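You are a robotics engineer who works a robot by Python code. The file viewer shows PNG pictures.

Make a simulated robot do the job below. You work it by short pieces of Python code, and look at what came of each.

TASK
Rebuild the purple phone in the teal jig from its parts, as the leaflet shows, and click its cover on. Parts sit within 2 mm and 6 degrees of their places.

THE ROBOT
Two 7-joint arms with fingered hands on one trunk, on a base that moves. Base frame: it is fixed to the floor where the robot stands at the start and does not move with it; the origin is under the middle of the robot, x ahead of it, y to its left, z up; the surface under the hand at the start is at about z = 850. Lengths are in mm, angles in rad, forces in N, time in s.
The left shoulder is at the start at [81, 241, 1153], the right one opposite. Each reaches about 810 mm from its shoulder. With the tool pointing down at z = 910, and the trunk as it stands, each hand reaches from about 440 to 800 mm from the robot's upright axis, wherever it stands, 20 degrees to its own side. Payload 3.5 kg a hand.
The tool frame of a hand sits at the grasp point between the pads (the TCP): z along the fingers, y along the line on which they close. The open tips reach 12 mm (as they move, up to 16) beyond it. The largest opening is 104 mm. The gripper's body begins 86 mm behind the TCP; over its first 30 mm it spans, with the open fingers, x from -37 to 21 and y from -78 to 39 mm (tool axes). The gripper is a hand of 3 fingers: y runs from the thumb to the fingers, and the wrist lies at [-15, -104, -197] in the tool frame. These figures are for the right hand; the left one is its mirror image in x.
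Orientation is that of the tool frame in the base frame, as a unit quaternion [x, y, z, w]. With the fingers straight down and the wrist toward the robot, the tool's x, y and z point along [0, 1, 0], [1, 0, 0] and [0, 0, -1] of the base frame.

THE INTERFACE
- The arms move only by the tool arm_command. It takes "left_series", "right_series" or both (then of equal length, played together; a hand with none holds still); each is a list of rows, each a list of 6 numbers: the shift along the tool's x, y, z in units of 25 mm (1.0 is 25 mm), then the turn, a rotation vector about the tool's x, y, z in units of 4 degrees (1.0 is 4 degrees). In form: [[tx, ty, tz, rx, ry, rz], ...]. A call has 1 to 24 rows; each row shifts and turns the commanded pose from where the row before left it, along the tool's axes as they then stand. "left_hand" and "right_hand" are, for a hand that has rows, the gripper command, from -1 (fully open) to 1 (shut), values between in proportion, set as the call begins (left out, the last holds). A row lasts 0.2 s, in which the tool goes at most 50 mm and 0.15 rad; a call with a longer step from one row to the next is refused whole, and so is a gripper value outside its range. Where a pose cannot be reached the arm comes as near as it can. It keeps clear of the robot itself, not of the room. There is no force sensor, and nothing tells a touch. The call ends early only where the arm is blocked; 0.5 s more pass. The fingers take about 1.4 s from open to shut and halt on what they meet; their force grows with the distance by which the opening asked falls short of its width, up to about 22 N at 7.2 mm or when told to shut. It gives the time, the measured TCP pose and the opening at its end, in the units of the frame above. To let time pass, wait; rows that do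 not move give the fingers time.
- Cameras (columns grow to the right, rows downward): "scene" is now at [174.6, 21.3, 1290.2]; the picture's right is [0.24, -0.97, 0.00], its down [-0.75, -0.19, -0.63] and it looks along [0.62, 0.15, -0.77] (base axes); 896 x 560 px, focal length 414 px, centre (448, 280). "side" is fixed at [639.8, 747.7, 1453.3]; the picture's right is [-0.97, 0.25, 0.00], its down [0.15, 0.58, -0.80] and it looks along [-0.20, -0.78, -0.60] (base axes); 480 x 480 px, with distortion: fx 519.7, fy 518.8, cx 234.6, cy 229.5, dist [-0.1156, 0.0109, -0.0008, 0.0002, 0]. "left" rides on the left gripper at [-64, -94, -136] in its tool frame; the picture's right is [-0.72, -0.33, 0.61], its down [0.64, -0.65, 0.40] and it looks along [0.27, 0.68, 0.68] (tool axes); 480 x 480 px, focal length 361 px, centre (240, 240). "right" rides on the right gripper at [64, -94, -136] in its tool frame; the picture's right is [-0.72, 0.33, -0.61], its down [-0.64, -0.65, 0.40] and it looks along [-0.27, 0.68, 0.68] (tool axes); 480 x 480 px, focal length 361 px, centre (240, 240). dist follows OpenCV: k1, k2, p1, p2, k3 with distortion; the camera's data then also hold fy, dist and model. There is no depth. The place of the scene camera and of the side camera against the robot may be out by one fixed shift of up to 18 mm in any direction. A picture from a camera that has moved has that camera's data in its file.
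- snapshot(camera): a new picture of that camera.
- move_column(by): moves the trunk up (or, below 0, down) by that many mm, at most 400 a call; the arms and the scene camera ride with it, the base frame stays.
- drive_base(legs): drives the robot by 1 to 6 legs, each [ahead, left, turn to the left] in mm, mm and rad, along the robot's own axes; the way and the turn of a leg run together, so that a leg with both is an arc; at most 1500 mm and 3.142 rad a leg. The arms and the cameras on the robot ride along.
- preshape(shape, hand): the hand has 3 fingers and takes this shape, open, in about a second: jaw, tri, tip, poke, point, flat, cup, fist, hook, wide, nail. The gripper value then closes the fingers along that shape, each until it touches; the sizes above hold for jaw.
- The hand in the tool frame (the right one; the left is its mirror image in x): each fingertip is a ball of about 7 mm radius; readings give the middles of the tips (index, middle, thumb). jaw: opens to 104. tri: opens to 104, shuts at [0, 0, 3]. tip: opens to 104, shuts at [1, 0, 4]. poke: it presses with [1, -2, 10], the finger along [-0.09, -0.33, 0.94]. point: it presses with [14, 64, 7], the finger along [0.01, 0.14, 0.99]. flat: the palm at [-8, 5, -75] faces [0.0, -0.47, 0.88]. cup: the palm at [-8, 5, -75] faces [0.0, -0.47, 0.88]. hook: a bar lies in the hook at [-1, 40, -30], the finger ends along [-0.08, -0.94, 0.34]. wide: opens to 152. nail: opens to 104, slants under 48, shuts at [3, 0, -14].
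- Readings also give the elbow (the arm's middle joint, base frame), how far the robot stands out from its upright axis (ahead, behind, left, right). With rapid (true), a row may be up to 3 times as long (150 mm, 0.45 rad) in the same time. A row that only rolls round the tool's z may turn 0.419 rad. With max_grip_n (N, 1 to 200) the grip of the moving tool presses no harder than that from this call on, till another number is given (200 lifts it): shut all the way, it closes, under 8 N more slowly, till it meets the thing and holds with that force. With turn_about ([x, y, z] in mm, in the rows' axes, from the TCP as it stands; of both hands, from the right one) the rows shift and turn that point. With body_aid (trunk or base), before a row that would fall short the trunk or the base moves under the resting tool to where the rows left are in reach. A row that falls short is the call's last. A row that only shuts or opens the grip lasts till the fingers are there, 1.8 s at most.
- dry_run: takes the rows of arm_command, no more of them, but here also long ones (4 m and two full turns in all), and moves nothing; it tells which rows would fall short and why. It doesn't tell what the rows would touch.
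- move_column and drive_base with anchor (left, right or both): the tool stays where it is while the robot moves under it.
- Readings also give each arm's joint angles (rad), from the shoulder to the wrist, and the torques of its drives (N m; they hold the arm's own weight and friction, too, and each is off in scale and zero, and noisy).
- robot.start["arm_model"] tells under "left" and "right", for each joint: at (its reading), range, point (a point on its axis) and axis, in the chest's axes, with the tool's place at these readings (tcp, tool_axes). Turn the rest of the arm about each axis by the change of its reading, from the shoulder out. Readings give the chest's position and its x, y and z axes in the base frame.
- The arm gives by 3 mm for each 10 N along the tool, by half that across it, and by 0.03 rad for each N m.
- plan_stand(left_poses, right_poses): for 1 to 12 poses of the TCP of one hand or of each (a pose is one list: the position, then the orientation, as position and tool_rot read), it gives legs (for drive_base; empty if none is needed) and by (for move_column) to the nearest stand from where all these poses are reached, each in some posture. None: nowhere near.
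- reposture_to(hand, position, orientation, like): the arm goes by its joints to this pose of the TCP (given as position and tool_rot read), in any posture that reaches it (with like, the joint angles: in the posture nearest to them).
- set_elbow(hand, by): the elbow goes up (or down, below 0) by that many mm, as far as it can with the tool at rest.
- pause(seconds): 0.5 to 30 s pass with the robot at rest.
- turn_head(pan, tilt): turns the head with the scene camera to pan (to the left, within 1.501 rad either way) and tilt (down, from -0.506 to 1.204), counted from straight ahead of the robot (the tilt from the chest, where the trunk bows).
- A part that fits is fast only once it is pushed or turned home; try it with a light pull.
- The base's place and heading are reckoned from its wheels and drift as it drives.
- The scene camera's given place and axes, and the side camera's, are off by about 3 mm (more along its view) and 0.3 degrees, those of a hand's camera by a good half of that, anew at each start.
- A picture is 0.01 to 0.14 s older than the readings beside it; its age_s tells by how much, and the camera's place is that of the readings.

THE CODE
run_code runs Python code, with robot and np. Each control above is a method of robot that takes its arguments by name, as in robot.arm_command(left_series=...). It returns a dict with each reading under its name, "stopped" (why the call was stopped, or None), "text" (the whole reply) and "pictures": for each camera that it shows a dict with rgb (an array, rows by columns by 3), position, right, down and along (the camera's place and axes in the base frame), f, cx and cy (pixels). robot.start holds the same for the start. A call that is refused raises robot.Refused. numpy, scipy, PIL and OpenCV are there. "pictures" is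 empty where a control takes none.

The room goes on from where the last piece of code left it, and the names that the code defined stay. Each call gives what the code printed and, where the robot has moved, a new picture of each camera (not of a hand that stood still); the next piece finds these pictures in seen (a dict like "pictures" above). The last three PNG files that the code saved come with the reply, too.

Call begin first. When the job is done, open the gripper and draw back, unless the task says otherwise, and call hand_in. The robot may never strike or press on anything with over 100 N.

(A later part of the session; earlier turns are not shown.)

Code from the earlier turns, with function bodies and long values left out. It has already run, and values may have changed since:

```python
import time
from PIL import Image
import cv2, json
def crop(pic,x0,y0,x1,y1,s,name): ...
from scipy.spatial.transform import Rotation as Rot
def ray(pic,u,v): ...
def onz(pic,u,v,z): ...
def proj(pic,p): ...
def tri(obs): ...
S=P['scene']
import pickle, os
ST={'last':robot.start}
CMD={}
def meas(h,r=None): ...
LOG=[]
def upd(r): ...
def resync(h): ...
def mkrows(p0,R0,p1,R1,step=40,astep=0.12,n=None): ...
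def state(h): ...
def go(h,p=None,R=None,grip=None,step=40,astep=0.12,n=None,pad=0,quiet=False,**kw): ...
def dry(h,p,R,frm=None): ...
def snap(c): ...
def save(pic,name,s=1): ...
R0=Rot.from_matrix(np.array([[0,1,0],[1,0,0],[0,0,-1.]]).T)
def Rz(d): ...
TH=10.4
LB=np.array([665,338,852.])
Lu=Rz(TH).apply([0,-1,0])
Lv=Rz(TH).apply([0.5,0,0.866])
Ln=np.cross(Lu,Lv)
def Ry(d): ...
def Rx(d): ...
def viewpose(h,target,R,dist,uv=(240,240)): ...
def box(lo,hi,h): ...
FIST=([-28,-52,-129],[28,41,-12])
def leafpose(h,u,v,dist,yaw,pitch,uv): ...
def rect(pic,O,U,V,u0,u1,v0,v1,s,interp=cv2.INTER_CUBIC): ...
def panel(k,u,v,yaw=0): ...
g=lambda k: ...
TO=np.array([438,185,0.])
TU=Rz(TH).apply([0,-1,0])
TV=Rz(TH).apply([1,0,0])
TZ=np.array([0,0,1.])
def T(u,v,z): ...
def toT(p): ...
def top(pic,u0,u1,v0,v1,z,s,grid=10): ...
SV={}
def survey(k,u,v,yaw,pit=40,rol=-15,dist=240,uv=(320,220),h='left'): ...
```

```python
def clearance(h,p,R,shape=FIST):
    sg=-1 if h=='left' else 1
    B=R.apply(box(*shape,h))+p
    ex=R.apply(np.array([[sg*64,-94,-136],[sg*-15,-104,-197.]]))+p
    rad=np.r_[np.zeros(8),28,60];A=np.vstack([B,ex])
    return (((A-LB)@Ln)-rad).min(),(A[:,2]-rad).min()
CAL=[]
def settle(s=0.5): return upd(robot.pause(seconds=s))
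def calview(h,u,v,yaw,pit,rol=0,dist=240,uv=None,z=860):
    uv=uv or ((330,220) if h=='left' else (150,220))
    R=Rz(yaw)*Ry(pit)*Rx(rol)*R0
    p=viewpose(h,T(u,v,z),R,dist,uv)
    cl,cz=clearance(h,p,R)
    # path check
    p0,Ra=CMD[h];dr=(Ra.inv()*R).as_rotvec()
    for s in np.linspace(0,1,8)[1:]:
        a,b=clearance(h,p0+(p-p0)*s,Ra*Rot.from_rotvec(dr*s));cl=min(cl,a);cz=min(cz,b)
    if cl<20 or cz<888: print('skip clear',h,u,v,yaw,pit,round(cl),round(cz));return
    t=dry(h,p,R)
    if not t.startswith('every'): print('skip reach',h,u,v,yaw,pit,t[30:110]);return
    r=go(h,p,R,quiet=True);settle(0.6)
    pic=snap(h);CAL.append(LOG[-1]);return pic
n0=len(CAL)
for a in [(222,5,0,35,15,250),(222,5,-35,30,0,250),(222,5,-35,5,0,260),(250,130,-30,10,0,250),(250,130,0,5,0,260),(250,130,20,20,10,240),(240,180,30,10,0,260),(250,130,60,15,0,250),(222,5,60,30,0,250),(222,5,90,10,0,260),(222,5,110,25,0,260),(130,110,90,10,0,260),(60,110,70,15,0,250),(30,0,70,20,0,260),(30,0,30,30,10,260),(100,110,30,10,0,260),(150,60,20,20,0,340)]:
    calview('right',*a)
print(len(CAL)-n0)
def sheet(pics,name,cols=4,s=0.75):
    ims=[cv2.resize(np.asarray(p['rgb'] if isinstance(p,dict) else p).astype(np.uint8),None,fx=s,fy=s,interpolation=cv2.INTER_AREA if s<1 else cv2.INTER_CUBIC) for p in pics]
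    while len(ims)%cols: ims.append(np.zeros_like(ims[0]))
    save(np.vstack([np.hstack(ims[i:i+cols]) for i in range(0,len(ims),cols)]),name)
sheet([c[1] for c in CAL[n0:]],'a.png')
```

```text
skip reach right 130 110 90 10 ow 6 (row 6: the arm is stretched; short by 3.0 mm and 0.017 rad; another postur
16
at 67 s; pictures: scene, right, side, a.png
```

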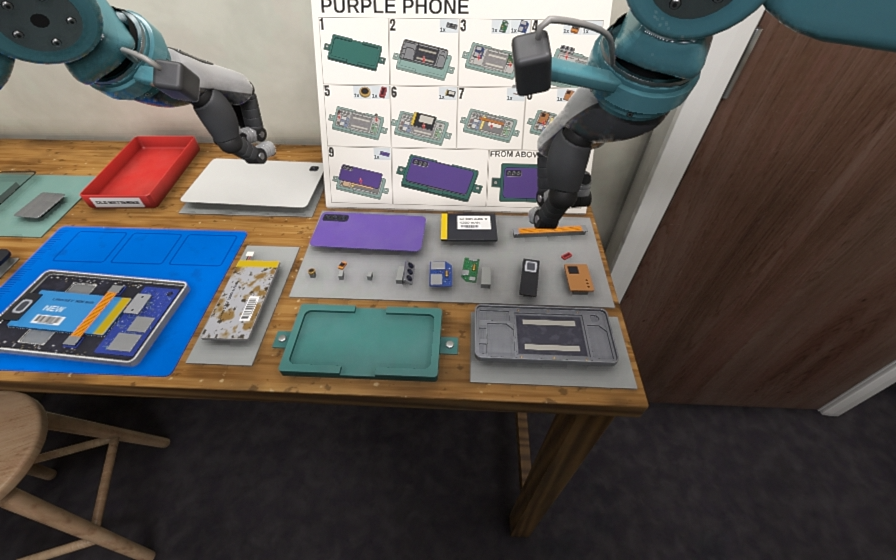

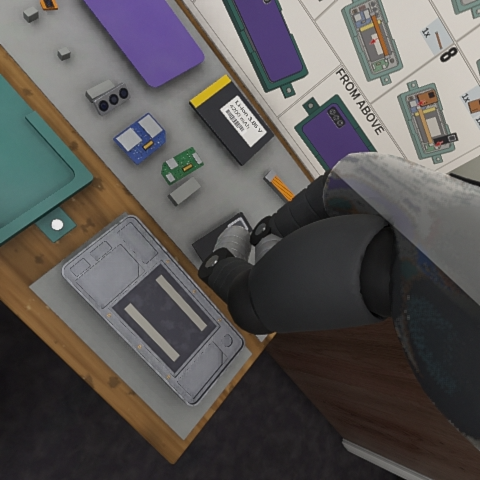

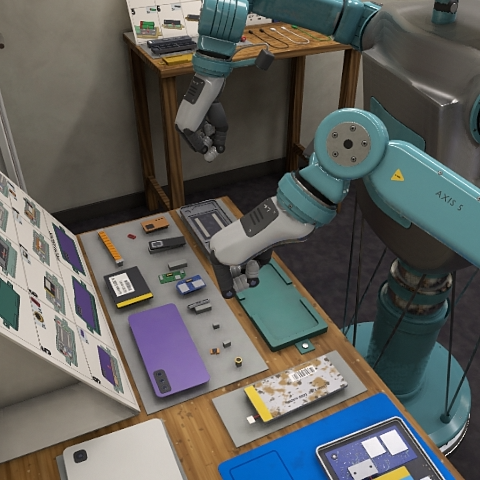

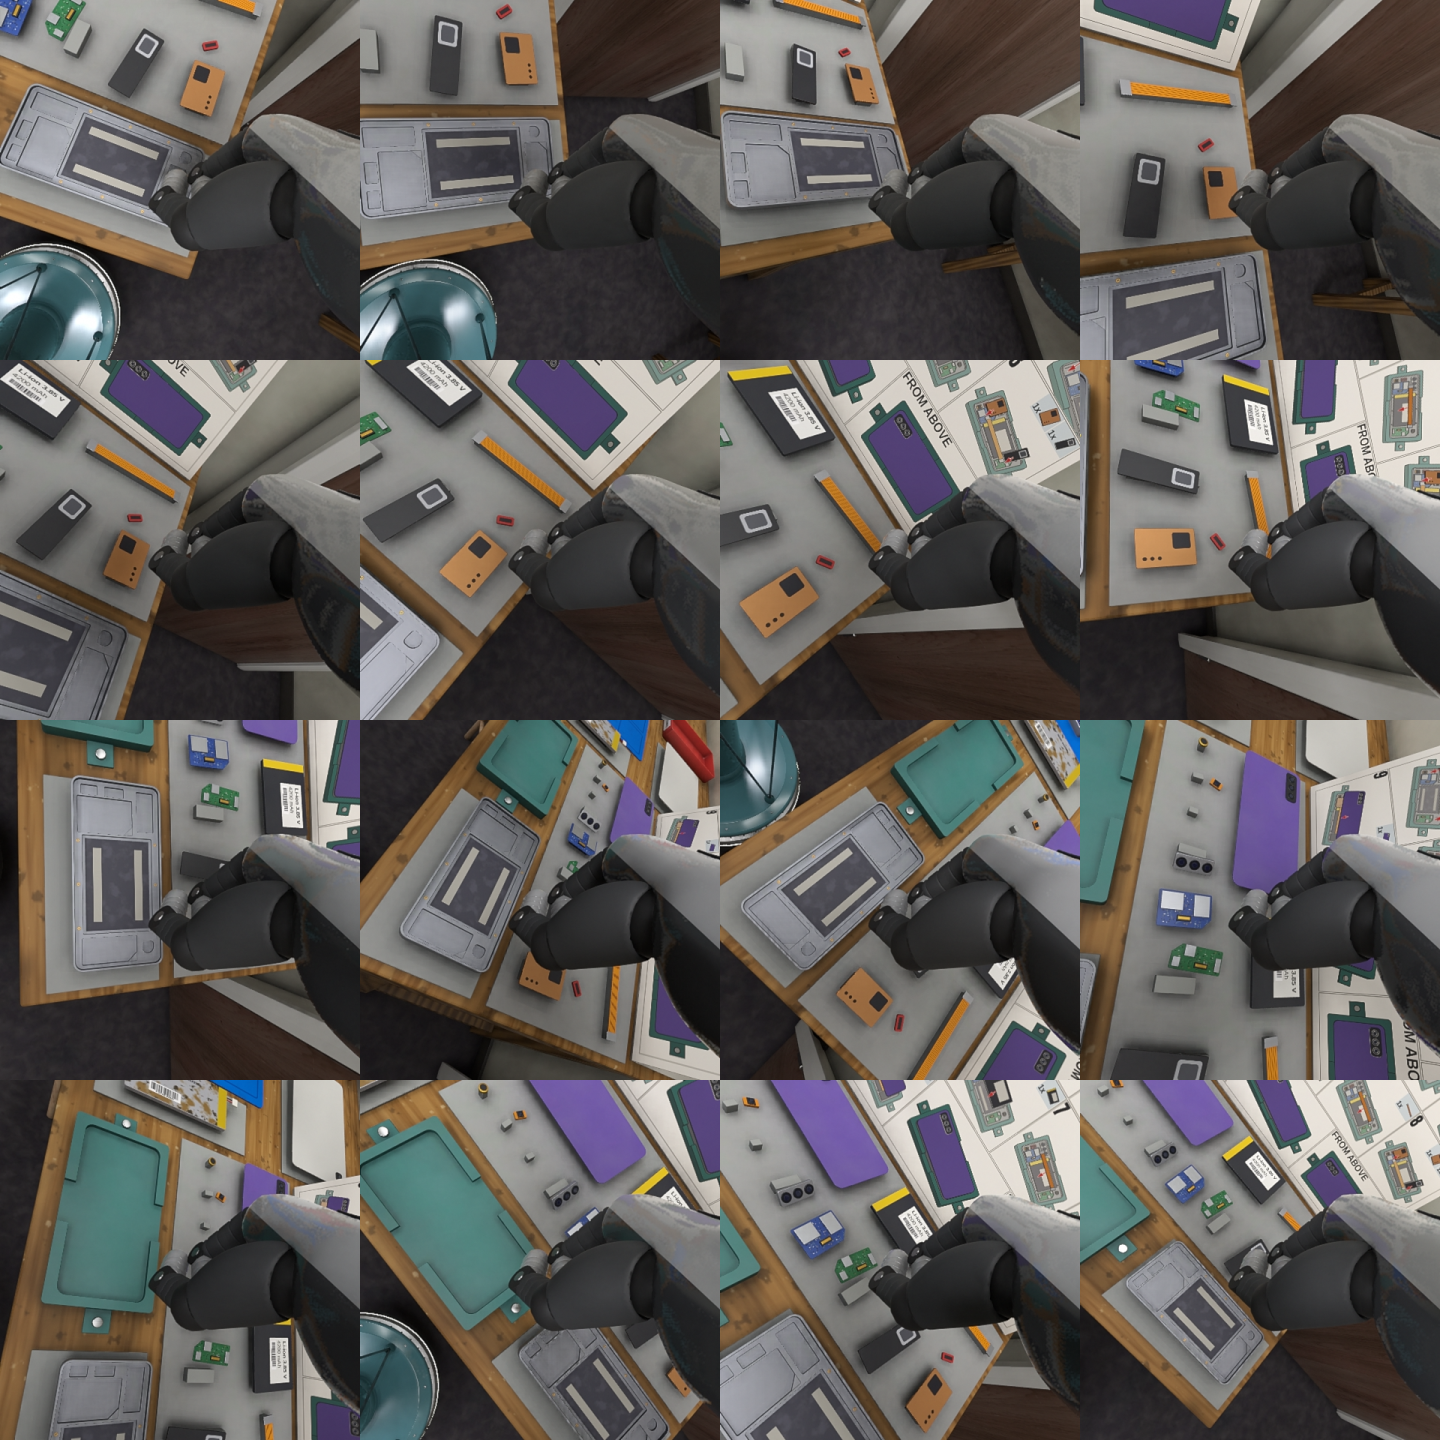

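```python
go('right',[500,-280,1020],R0)
n0=len(CAL)
for a in [(-40,110,0,10,0,240),(-40,110,40,15,0,240),(40,110,30,10,0,240),(40,110,0,30,-10,230),(120,110,20,15,0,240),(120,190,-10,10,0,250),(220,130,-10,10,0,260),(220,130,-50,10,0,260),(215,8,-50,20,0,260),(215,8,-90,10,0,260),(100,110,-80,15,0,250),(20,110,-70,10,0,240),(0,0,-90,20,0,260),(0,0,-50,30,-10,260),(0,0,10,25,0,260),(0,0,45,30,0,260),(0,180,-20,20,0,300),(80,80,-10,25,0,340)]:
    calview('left',*a)
print(len(CAL)-n0)
sheet([c[1] for c in CAL[n0:]],'a.png',cols=5,s=0.6)
sc=snap('scene');CAL.append(LOG[-1])
```

```text
right pos [ 499.2 -277.8 1019.5] cmd [ 500. -280. 1020.] rot err deg [0.   0.   0.16] w 0.0 t 69.3
18
at 106 s; pictures: scene, right, left, side, a.png
```

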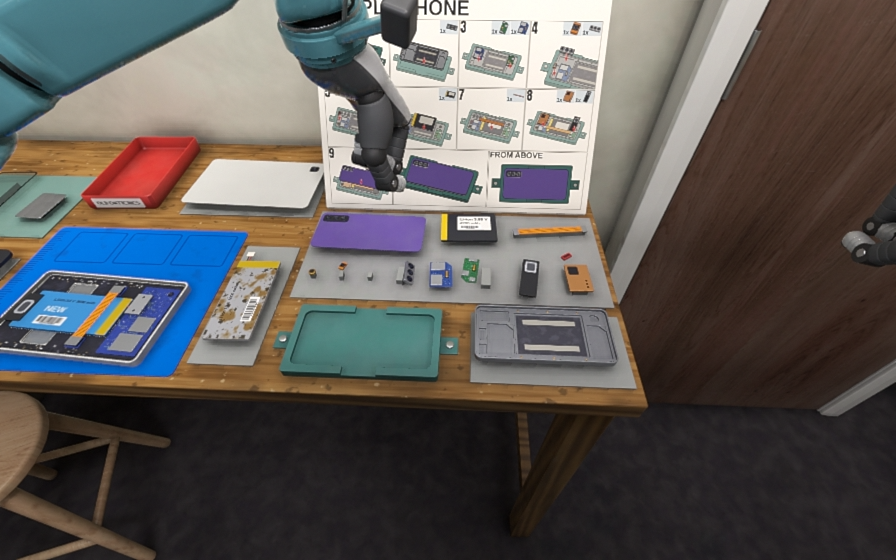

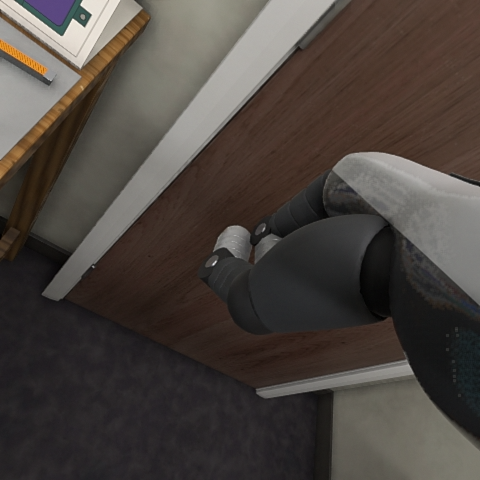

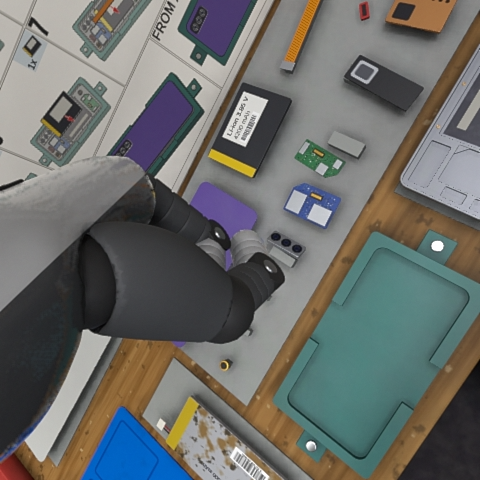

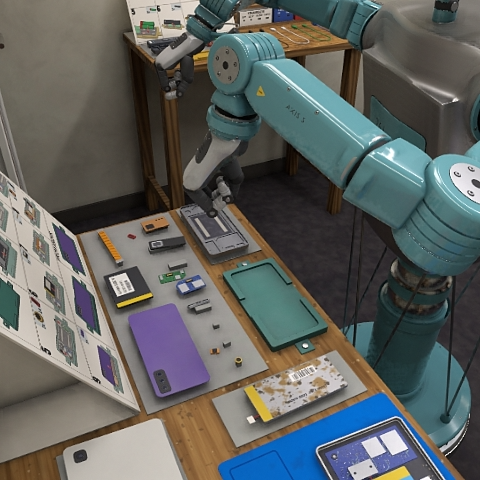

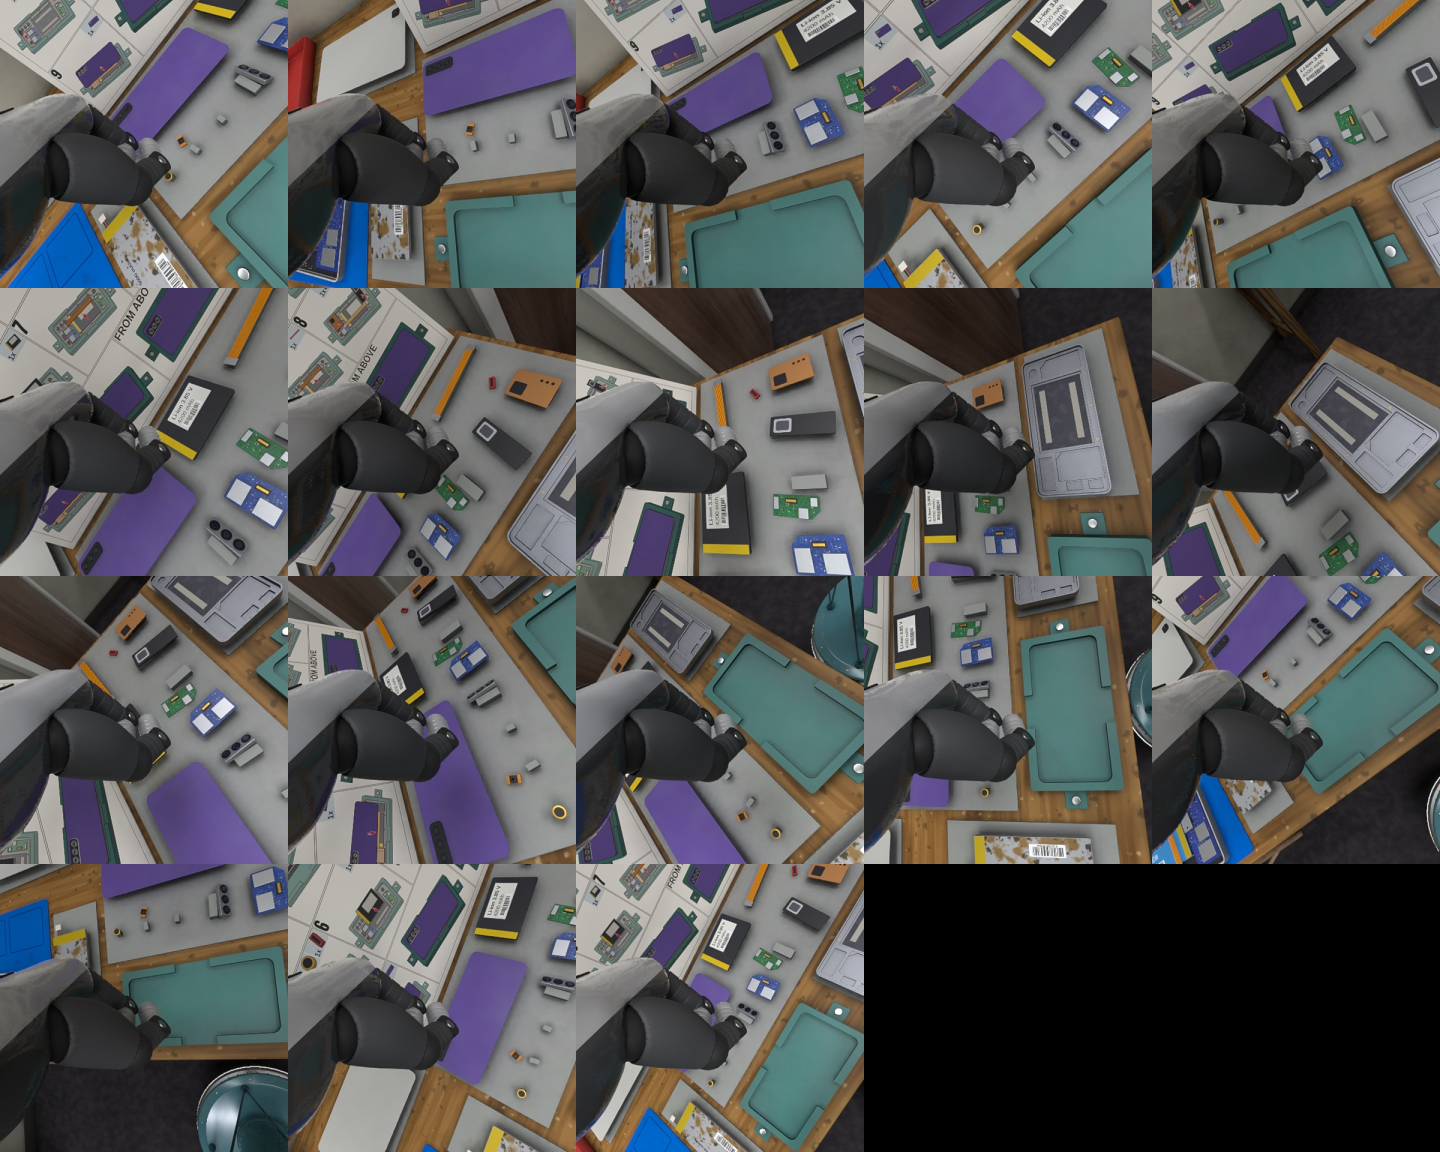

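```python
from scipy.optimize import least_squares
from scipy.sparse import lil_matrix
from scipy.spatial import cKDTree
t0=time.time()
MASK={}
m=np.full((480,480),255,np.uint8)
cv2.fillPoly(m,[np.array([[0,170],[100,148],[150,160],[235,215],[275,230],[295,270],[260,340],[220,352],[100,345],[70,420],[0,475]])],0)
MASK['left']=m;MASK['right']=m[:,::-1].copy()
MASK['right']=cv2.erode(MASK['right'],np.ones((9,9),np.uint8));MASK['left']=cv2.erode(m,np.ones((5,5),np.uint8))
sift=cv2.SIFT_create(contrastThreshold=0.02,edgeThreshold=6)
def feats(cam,pic,s=1.6):
    out=[]
    mk=MASK.get(cam,np.full(pic['rgb'].shape[:2],255,np.uint8))
    for pl,(O,U,V,u0,u1,v0,v1) in enumerate([(T(0,0,856),TU,TV,-260,330,-75,245),(LB,Lu,Lv,0,425,0,300)]):
        im=rect(pic,O,U,V,u0,u1,v0,v1,s);mm=rect({**pic,'rgb':mk},O,U,V,u0,u1,v0,v1,s,cv2.INTER_NEAREST)
        mm=cv2.erode(mm,np.ones((11,11),np.uint8))
        g=cv2.cvtColor(im,cv2.COLOR_RGB2GRAY)
        kp=sift.detect(g,mm);u={}
        for k in kp:
            if k.size<16: k.angle=0;u[(round(k.pt[0],1),round(k.pt[1],1))]=k
        if not u: out.append(None);continue
        kp,de=sift.compute(g,list(u.values()))
        xy=np.array([k.pt for k in kp])-0.25
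        uv=np.c_[u0+xy[:,0]/s,v1-xy[:,1]/s]
        X=O+uv[:,:1]*U+uv[:,1:]*V
        ok=(X-pic['position'])@pic['along']>50
        de=np.sqrt(de/de.sum(1,keepdims=True))
        out.append((uv[ok],np.atleast_2d(proj(pic,X))[ok],de[ok]))
    return out
VIEWS=[c for c in CAL]
F=[feats(c[0],c[1]) for c in VIEWS]
print([ [0 if f is None else len(f[0]) for f in ff] for ff in F],time.time()-t0)
def tracks(VIEWS,F,pics,thr):
    par={}
    def fd(a):
        while par.setdefault(a,a)!=a: par[a]=par[par[a]];a=par[a]
        return a
    E=[]
    for i in range(len(F)):
      for j in range(i):
        for pl in(0,1):
            a,b=F[i][pl],F[j][pl]
            if a is None or b is None or len(a[0])<3 or len(b[0])<3: continue
            D=np.sqrt(np.maximum(2-2*a[2]@b[2].T,0));G=np.linalg.norm(a[0][:,None]-b[0][None],axis=2)
            D=np.where(G<30,D,2)
            o=np.argsort(D,1)[:,:2];bi=D.argmin(0)
            for k in range(len(D)):
                l=o[k,0]
                if D[k,l]<0.36 and D[k,l]<0.75*D[k,o[k,1]] and bi[l]==k:
                    X,e=tri([(pics[i],*a[1][k]),(pics[j],*b[1][l])])
                    if e.max()<thr*(3 if 'scene' in(VIEWS[i][0],VIEWS[j][0]) and thr>1 else 1): par[fd((i,pl,k))]=fd((j,pl,l))
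    G={}
    for a in list(par): G.setdefault(fd(a),[]).append(a)
    return [[(i,*F[i][pl][1][k]) for i,pl,k in g] for g in G.values() if len(g)>=3 and len({x[0] for x in g})==len(g)]
TR=tracks(VIEWS,F,[c[1] for c in VIEWS],3)
print(len(TR),sum(map(len,TR)),time.time()-t0)
```

```text
[[243, 0], [106, 0], [239, 0], [129, 42], [220, 80], [169, 28], [164, 250], [226, 233], [268, 38], [510, 80], [567, 10], [244, 184], [579, 13], [241, 24], [287, 371], [555, 584], [326, 166], [240, 36], [329, 225], [261, 41], [352, 196], [135, 206], [192, 224], [197, 81], [270, 7], [163, 26], [279, 31], [404, 117], [305, 8], [533, 11], [286, 91], [252, 0], [275, 290], [694, 530], [821, 1804]] 30.801637649536133
1224 6102 41.54361605644226
at 106 s; pictures: none, as the robot has not moved
```

```python
CI={'left':0,'right':1,'scene':2}
def corr(pic,c,d=None):
    M=np.array([pic['right'],pic['down'],pic['along']]).T
    U_,_,Vt=np.linalg.svd(M);M=U_@Vt
    e=c[:6]+(0 if d is None else d)
    M2=M@Rot.from_rotvec(np.radians(e[3:6])).as_matrix()
    q=dict(pic);q['position']=np.array(pic['position'])+M@e[:3]
    q['right'],q['down'],q['along']=M2.T;q['f']=pic['f']*(1+c[6]/100);q['cal']=True
    return q
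def BA(VIEWS,TR,C0,sp=(0.25,0.05),sf=0.5,iters=8):
    nv=len(VIEWS);C=C0.copy();D=np.zeros((nv,6))
    ci=np.array([CI[v[0]] for v in VIEWS])
    pics=[corr(v[1],C[ci[i]]) for i,v in enumerate(VIEWS)]
    X=np.array([tri([(pics[i],u,v) for i,u,v in t])[0] for t in TR])
    ob=np.array([(k,i,u,v) for k,t in enumerate(TR) for i,u,v in t]);ok_=ob[:,0].astype(int);oi=ob[:,1].astype(int)
    def res(C,D,X):
        r=np.zeros((len(ob),2))
        for i in range(nv):
            m=oi==i
            if m.any(): r[m]=np.atleast_2d(proj(corr(VIEWS[i][1],C[ci[i]],D[i]),X[ok_[m]]))-ob[m,2:]
        return r
    import scipy.sparse as sps, scipy.sparse.linalg as spl
    n=21+6*nv+3*len(X);N=len(ob)
    pri=np.r_[np.tile([1/4,1/4,1/4,1/.5,1/.5,1/.5,1/sf],2),[1/15]*3+[1/.5]*3+[1/sf],np.tile([1/sp[0]]*3+[1/sp[1]]*3,nv),np.full(3*len(X),1e-4)]
    for it in range(iters):
        r=res(C,D,X);e=np.linalg.norm(r,axis=1);cc=max(0.5,3*0.6**it)
        w=np.sqrt(1/(1+(e/cc)**2))/0.3
        rows=[];cols=[];vals=[]
        def add(dr,col):
            for a in(0,1): rows.append(2*np.arange(N)+a);cols.append(col);vals.append(dr[:,a]*w)
        for k in range(7):
            C2=C.copy();C2[:,k]+=1e-3;dr=(res(C2,D,X)-r)/1e-3;add(dr,ci[oi]*7+k)
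            if k<6:add(dr,21+oi*6+k)
        for k in range(3):
            X2=X.copy();X2[:,k]+=1e-3;add((res(C,D,X2)-r)/1e-3,21+6*nv+ok_*3+k)
        J=sps.csr_matrix((np.concatenate(vals),(np.concatenate(rows),np.concatenate(cols))),shape=(2*N,n))
        x=np.r_[C.ravel(),D.ravel(),np.zeros(X.size)]
        H=(J.T@J+sps.diags(pri**2)).tocsc();g=J.T@(r*w[:,None]).ravel()+pri**2*x
        dx=-spl.spsolve(H,g)
        C+=dx[:21].reshape(3,7);D+=dx[21:21+6*nv].reshape(nv,6);X+=dx[21+6*nv:].reshape(-1,3)
    r=res(C,D,X);e=np.linalg.norm(r,axis=1)
    lu=spl.splu(H);sd=np.sqrt([lu.solve(np.eye(1,n,k)[0])[k] for k in range(21)]).reshape(3,7)
    print('med px',np.median(e),'90%',np.percentile(e,90));print(C);print(sd);print('D rms',D.std(0))
    return C,D,X,ob,e
C,D,X,ob,e=BA(VIEWS,TR,np.zeros((3,7)))
TR=tracks(VIEWS,F,[corr(v[1],C[CI[v[0]]],D[i]) for i,v in enumerate(VIEWS)],0.6)
print(len(TR),sum(map(len,TR)))
C,D,X,ob,e=BA(VIEWS,TR,C)
print(D)
```

```text
med px 0.1569133766206945 90% 0.5529421786768509
[[ 1.12 -1.5   2.28 -0.15  0.07  0.32 -0.25]
 [-0.3   0.32 -3.68 -0.15 -0.09  0.12  0.18]
 [-1.8   1.44  9.11  0.   -0.31 -0.08  0.08]]
[[0.18 0.11 0.31 0.02 0.02 0.03 0.06]
 [0.17 0.13 0.34 0.02 0.02 0.03 0.07]
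 [0.43 0.49 1.22 0.06 0.06 0.06 0.21]]
D rms [0.52 0.5  0.6  0.05 0.07 0.05]
1212 6088
med px 0.1539138120192437 90% 0.4893753378812483
[[ 1.13 -1.48  2.34 -0.15  0.07  0.32 -0.26]
 [-0.29  0.3  -3.61 -0.15 -0.09  0.11  0.16]
 [-1.76  1.46  9.05  0.   -0.31 -0.08  0.09]]
[[0.18 0.11 0.31 0.02 0.02 0.03 0.06]
 [0.17 0.13 0.34 0.02 0.02 0.03 0.07]
 [0.43 0.48 1.21 0.06 0.06 0.06 0.21]]
D rms [0.52 0.5  0.6  0.05 0.07 0.05]
[[ 0.4   0.35  0.   -0.03  0.1  -0.05]
 [ 0.15  0.56  0.04 -0.07  0.03 -0.  ]
 [-0.49  1.03 -1.16 -0.08 -0.09 -0.06]
 [ 0.14  0.53 -0.67 -0.09  0.03  0.02]
 [-0.45 -0.24  0.08  0.03 -0.05 -0.01]
 [ 0.59 -0.41  0.02  0.09  0.09 -0.07]
 [-0.19  0.43 -0.13 -0.01 -0.01 -0.01]
 [ 0.11 -0.26  0.89 -0.04 -0.05  0.02]
 [-0.08  0.44  0.64 -0.03  0.03 -0.07]
 [-0.09 -0.13  0.81  0.01 -0.04  0.03]
 [ 0.92  0.27  0.81  0.02  0.09  0.03]
 [ 0.38 -0.62 -0.31  0.03 -0.03 -0.05]
 [ 0.47 -1.07  0.5   0.08  0.11  0.08]
 [-0.79  0.28 -0.47 -0.01 -0.08  0.05]
 [-0.2  -1.23 -0.1   0.07 -0.04  0.03]
 [-0.86  0.06 -0.95  0.04 -0.1   0.06]
 [ 0.37 -0.51 -0.35  0.09  0.07 -0.03]
 [ 0.25 -0.27 -0.41  0.03  0.08  0.05]
 [ 1.11 -0.29 -0.99 -0.04  0.09  0.06]
 [ 0.56  0.17  0.09 -0.01  0.02  0.  ]
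 [-0.08 -0.11  0.68 -0.04 -0.   -0.07]
 [ 0.5  -0.39 -0.53 -0.02  0.01  0.02]
 [-0.36 -0.09 -0.43  0.02 -0.07 -0.03]
 [-0.02  0.07  1.03 -0.   -0.    0.11]
 [-0.23 -0.9  -0.67  0.11 -0.02 -0.02]
 [-0.77  0.1   0.93 -0.05 -0.14 -0.01]
 [-0.49  0.51  0.77 -0.1  -0.06 -0.02]
 [ 0.04  0.64  0.02 -0.11  0.05  0.03]
 [-0.33 -0.09  0.31  0.07  0.03 -0.02]
 [-0.53  0.06  0.94  0.01  0.    0.07]
 [ 0.64  0.69 -0.46  0.   -0.04 -0.07]
 [ 0.89  0.63 -0.01 -0.05  0.11  0.05]
 [-0.58 -0.17 -0.33  0.01 -0.01 -0.1 ]
 [-0.97 -0.05 -0.59  0.06 -0.11 -0.03]
 [-0.    0.    0.    0.   -0.   -0.  ]]
at 106 s; pictures: none, as the robot has not moved
```

```python
CC=C.copy()
CP=[dict(corr(v[1],CC[CI[v[0]]],D[i]),cam=v[0]) for i,v in enumerate(VIEWS)]
MAPX=X.copy();MAPTR=TR
XT=toT(X)
def stack(pics,u0,u1,v0,v1,z,s,minvis=0.999):
    out=[]
    for p in pics:
        if p['cam']=='scene':continue
        mk=p.get('mask',MASK[p['cam']])
        mm=rect({**p,'rgb':mk},T(0,0,z),TU,TV,u0,u1,v0,v1,1,cv2.INTER_NEAREST)
        if (mm>0).mean()>=minvis: out.append(p)
    return out
def sweep(name,u0,u1,v0,v1,zs,pics=None,s=3,pr=True):
    ps=stack(pics or CP,u0,u1,v0,v1,np.mean(zs),s)
    sc=[]
    for z in zs:
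        A=[]
        for p in ps:
            g=rect(p,T(0,0,z),TU,TV,u0,u1,v0,v1,s,cv2.INTER_LINEAR).astype(np.float32)
            g=g-cv2.GaussianBlur(g,(0,0),2.5*s);g=g.ravel();A.append(g/(np.linalg.norm(g)+1e-6))
        A=np.array(A);n=len(A);sc.append(((A.sum(0)**2).sum()-n)/(n*n-n))
    sc=np.array(sc);k=sc.argmax()
    if pr:print(name,len(ps),'z=%.2f ncc %.2f'%(zs[k],sc[k]))
    return zs[k]
def mosaic(u0,u1,v0,v1,z,s,pics=None,grid=10,minel=0):
    num=0;den=0
    for p in pics or CP:
        if p['cam']=='scene':continue
        mk=p.get('mask',MASK[p['cam']])
        mm=rect({**p,'rgb':mk},T(0,0,z),TU,TV,u0,u1,v0,v1,s,cv2.INTER_NEAREST)>0
        if not mm.any():continue
        d=p['position']-T((u0+u1)/2,(v0+v1)/2,z);L=np.linalg.norm(d);el=d[2]/L
        if el<minel:continue
        w=cv2.GaussianBlur(cv2.erode(mm.astype(np.float32),np.ones((15,15))),(0,0),4)*mm*(el**4*(240/L)**4)
        num=num+w[...,None]*rect(p,T(0,0,z),TU,TV,u0,u1,v0,v1,s);den=den+w
    im=(num/(den[...,None]+1e-9)).clip(0,255).astype(np.uint8)
    return gridon(im,u0,u1,v0,v1,s,grid)
def gridon(im,u0,u1,v0,v1,s,grid=10):
    im=np.ascontiguousarray(im)
    if grid:
        for u in np.arange(np.ceil(u0/grid)*grid,u1,grid):
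            x=int(round((u-u0)*s));cv2.line(im,(x,0),(x,8),(255,255,0),1);cv2.putText(im,'%d'%u,(x-10,20),0,0.38,(255,255,0),1)
            for v in np.arange(np.ceil(v0/grid)*grid,v1,grid):
                cv2.circle(im,(x,int(round((v1-v)*s))),1,(255,0,255),-1)
        for v in np.arange(np.ceil(v0/grid)*grid,v1,grid):
            y=int(round((v1-v)*s));cv2.line(im,(0,y),(8,y),(255,255,0),1);cv2.putText(im,'%d'%v,(10,y+4),0,0.38,(255,255,0),1)
    return im
zs=np.arange(846,876,0.25)
for n,b in dict(wood1=(100,120,15,55),wood2=(-60,40,50,58),wood3=(0,100,-66,-58),wood4=(150,280,52,57),matcorner=(300,318,-55,-40),bay=(190,255,-16,30),screw=(220,228,-29,-22),blue_can=(72,92,95,112),blue_con=(90,98,92,110),green=(114,124,118,136),greencon=(125,133,116,131),label=(112,148,200,222),spk=(203,222,106,124),orange=(264,282,104,122),red=(258,276,138,156),flex=(220,270,194,204),coin=(-103,-87,90,106),fcam=(-66,-50,112,130),covcam=(-105,-75,205,220)).items():
    try: sweep(n,*b,zs)
    except Exception as ex: print(n,ex)
save(mosaic(-125,330,-70,240,855,3,grid=20),'a.png')
```

```text
wood1 12 z=849.25 ncc 0.72
wood2 8 z=848.50 ncc 0.93
wood3 5 z=848.50 ncc 0.95
wood4 5 z=852.75 ncc 0.53
matcorner 4 z=851.50 ncc 0.98
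bay 6 z=863.00 ncc 0.98
screw 11 z=865.25 ncc 0.66
blue_can 17 z=863.25 ncc 0.90
blue_con 17 z=863.25 ncc 0.92
green 15 z=852.50 ncc 0.85
greencon 15 z=854.25 ncc 0.84
label 12 z=865.00 ncc 0.89
spk 13 z=863.75 ncc 0.94
orange 12 z=863.75 ncc 0.97
red 13 z=853.75 ncc 0.73
flex 7 z=862.25 ncc 0.80
coin 10 z=863.50 ncc 0.68
fcam 12 z=854.75 ncc 0.83
covcam 5 z=865.75 ncc 0.91
at 106 s; pictures: a.png
```

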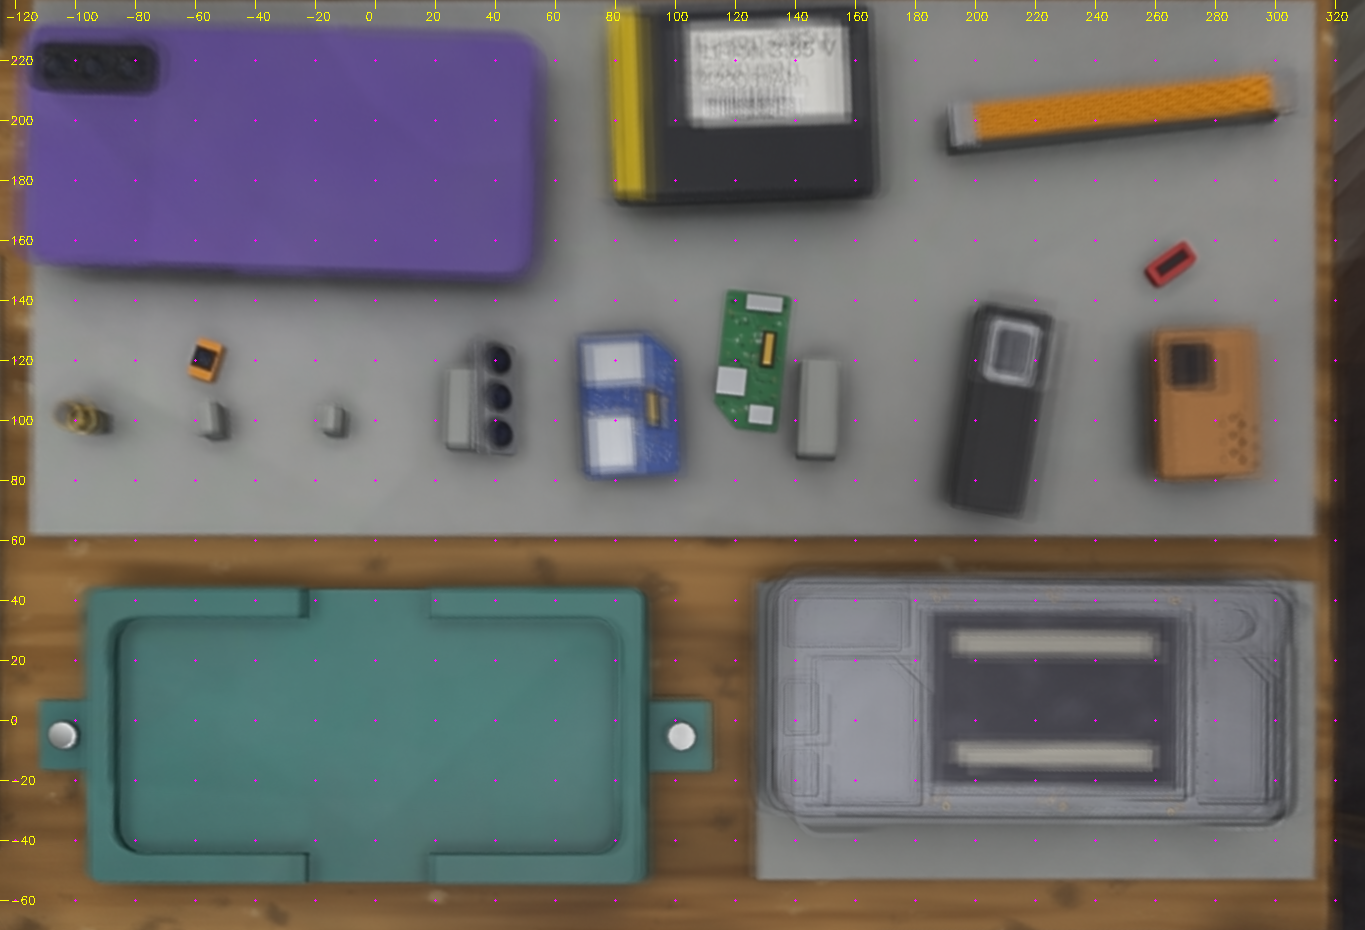

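```python
save(mosaic(125,305,-38,52,865,7.5,minel=0.8),'a.png')
save(mosaic(-115,115,-60,50,861,6,minel=0.8),'b.png')
ims=[crop(CP[2],0,150,240,300,3,'x.png'),crop(CP[9],20,100,260,340,3,'x.png')]
W=Image.new('RGB',(1440,720));W.paste(ims[0],(0,0));W.paste(ims[1],(720,0));W.save('c.png');os.remove('x.png')
zs=np.arange(852,872,0.2)
for n,b in dict(rimfar=(200,260,45.5,49),rimnear=(200,260,-33,-29),rimright=(295,301,-10,30),rimleft=(130,135,-10,30),jigtopfar=(25,60,41,47),jignotchcorner=(15,25,32,47),jigin=(30,60,-46,-41),jigfloor=(-15,12,41,47),jigfloor2=(-15,12,-56,-50)).items():
    try: sweep(n,*b,zs,s=4)
    except Exception as ex: print(n,ex)
```

```text
rimfar 11 z=868.40 ncc 0.84
rimnear 7 z=869.60 ncc 0.63
rimright 10 z=869.60 ncc 0.46
rimleft 14 z=869.20 ncc 0.63
jigtopfar 12 z=861.00 ncc 0.87
jignotchcorner 14 z=860.80 ncc 0.71
jigin 9 z=861.00 ncc 0.92
jigfloor 14 z=856.60 ncc 0.91
jigfloor2 8 z=856.60 ncc 0.96
at 106 s; pictures: a.png, b.png, c.png
```

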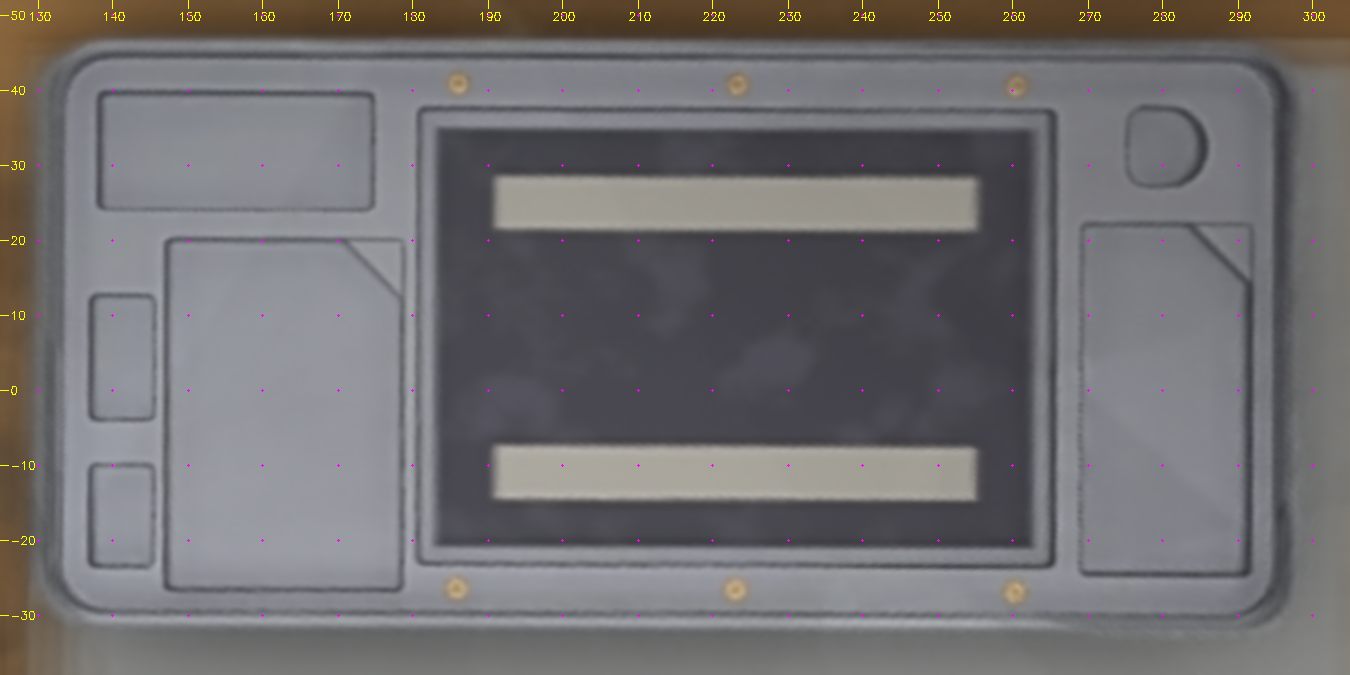

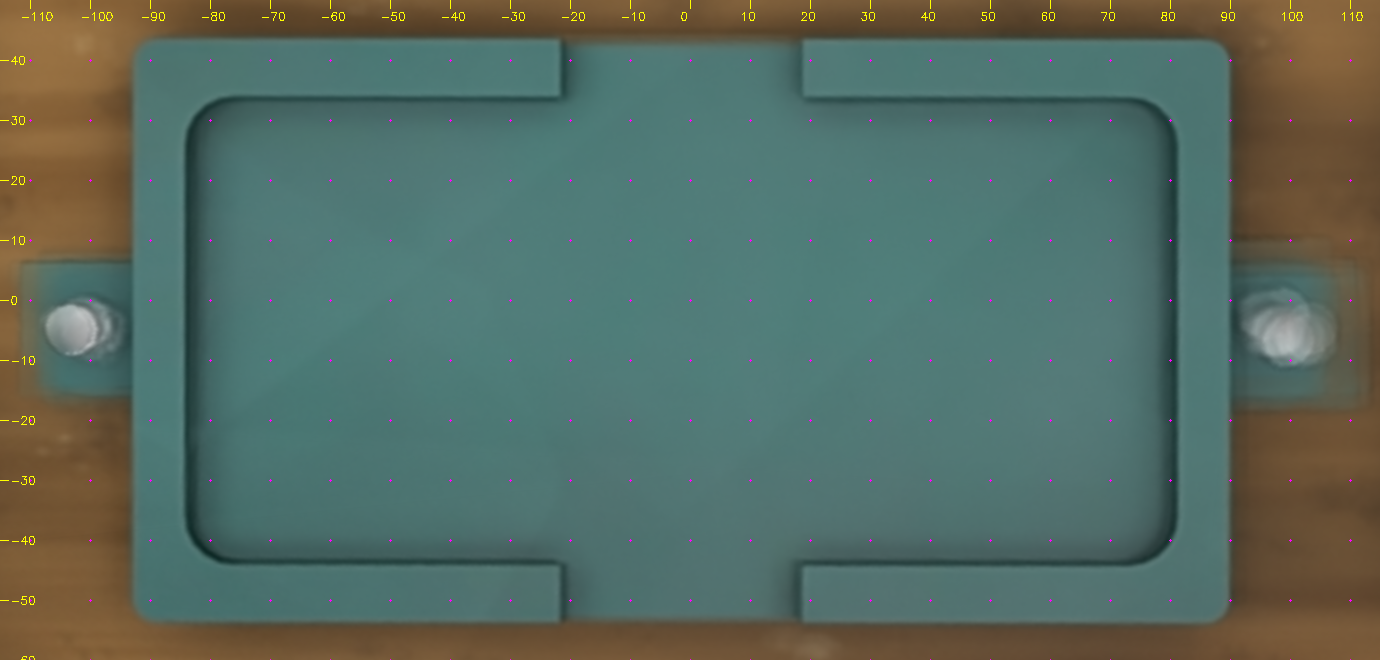

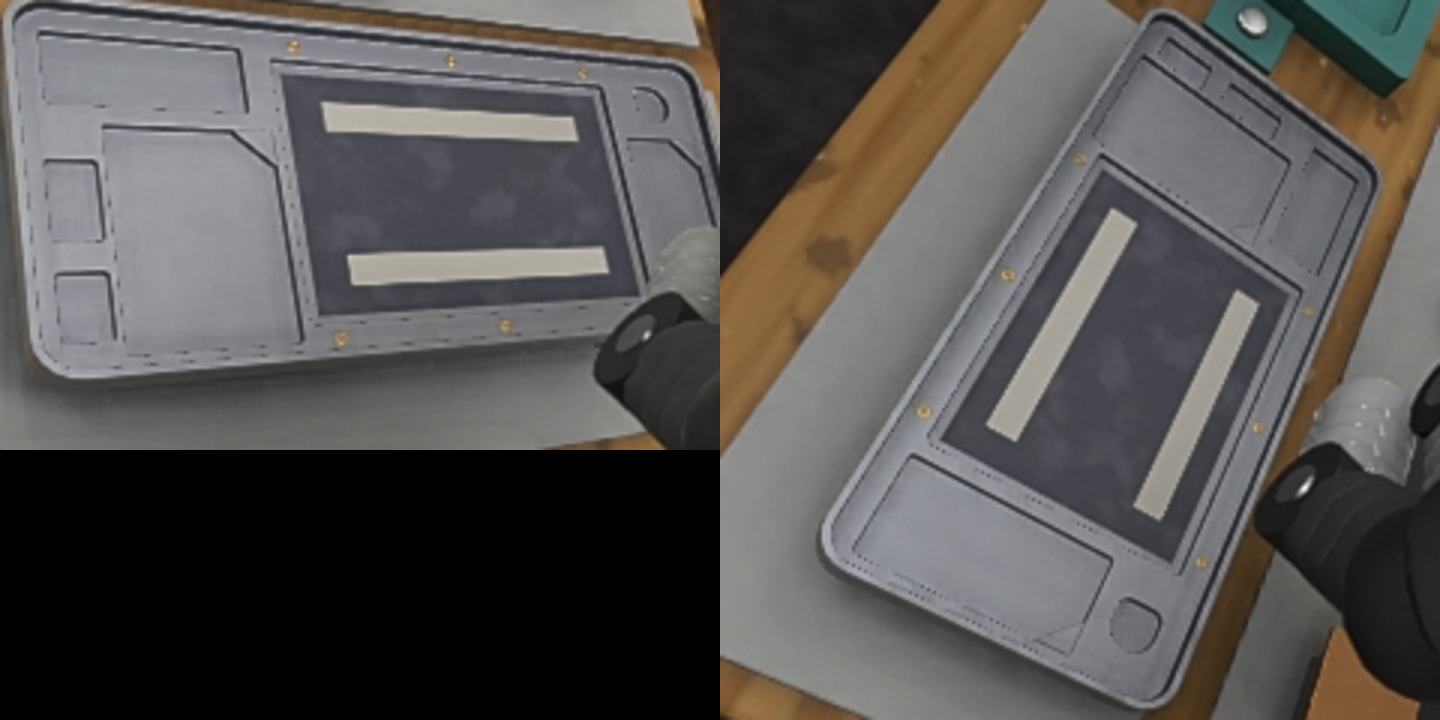

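```python
save(mosaic(125,305,-38,52,869.3,7.5,minel=0.8),'a.png')
def tile(u,v,z,hu=20,hv=30,s=9,**k): return mosaic(u-hu,u+hu,v-hv,v+hv,z,s,**k)
save(np.vstack([np.hstack([tile(-95,98,864,minel=.7),tile(-57,115,854.7,minel=.7),tile(35,105,858,minel=.85),tile(85,103,862,minel=.7)]),np.hstack([tile(127,120,852.4,minel=.7),tile(265,150,853.7,minel=.7),tile(276,103,863.7,minel=.7),tile(-57,100,861,minel=.7)])]),'b.png')
save(np.vstack([mosaic(180,310,180,220,862.3,10,minel=.7),mosaic(170,300,60,145,863.7,10,minel=.7)]),'c.png')
zs=np.arange(850,872,0.2)
for n,b in dict(plateL=(140,150,10,26),plateR=(270,290,19,30),blue_edge=(97,104,80,112),bluecan=(70,80,80,125),spkedge=(190,200,70,110),orangeedge=(256,264,80,125),flexconL=(188,202,188,204),flexconR=(292,306,198,214),covedge=(-60,30,140,152),covedgeR=(48,58,160,215),battedge=(100,150,166,175),yellow=(78,90,175,225),ris1=(-60,-48,92,106),ris2=(-21,-8,92,106),ris3=(138,156,85,120),ris4=(21,30,88,118)).items():
    try: sweep(n,*b,zs,s=4)
    except Exception as ex: print(n,ex)
```

```text
plateL 18 z=864.80 ncc 0.46
plateR 11 z=864.60 ncc 0.58
blue_edge 17 z=861.40 ncc 0.57
bluecan 15 z=863.20 ncc 0.92
spkedge 14 z=861.40 ncc 0.47
orangeedge 15 z=863.40 ncc 0.89
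flexconL 15 z=862.40 ncc 0.84
flexconR 8 z=861.20 ncc 0.69
covedge 8 z=863.80 ncc 0.91
covedgeR 11 z=863.40 ncc 0.70
battedge 14 z=861.80 ncc 0.79
yellow 13 z=864.80 ncc 0.93
ris1 12 z=860.00 ncc 0.70
ris2 11 z=859.80 ncc 0.60
ris3 15 z=860.20 ncc 0.78
ris4 15 z=860.00 ncc 0.74
at 106 s; pictures: a.png, b.png, c.png
```

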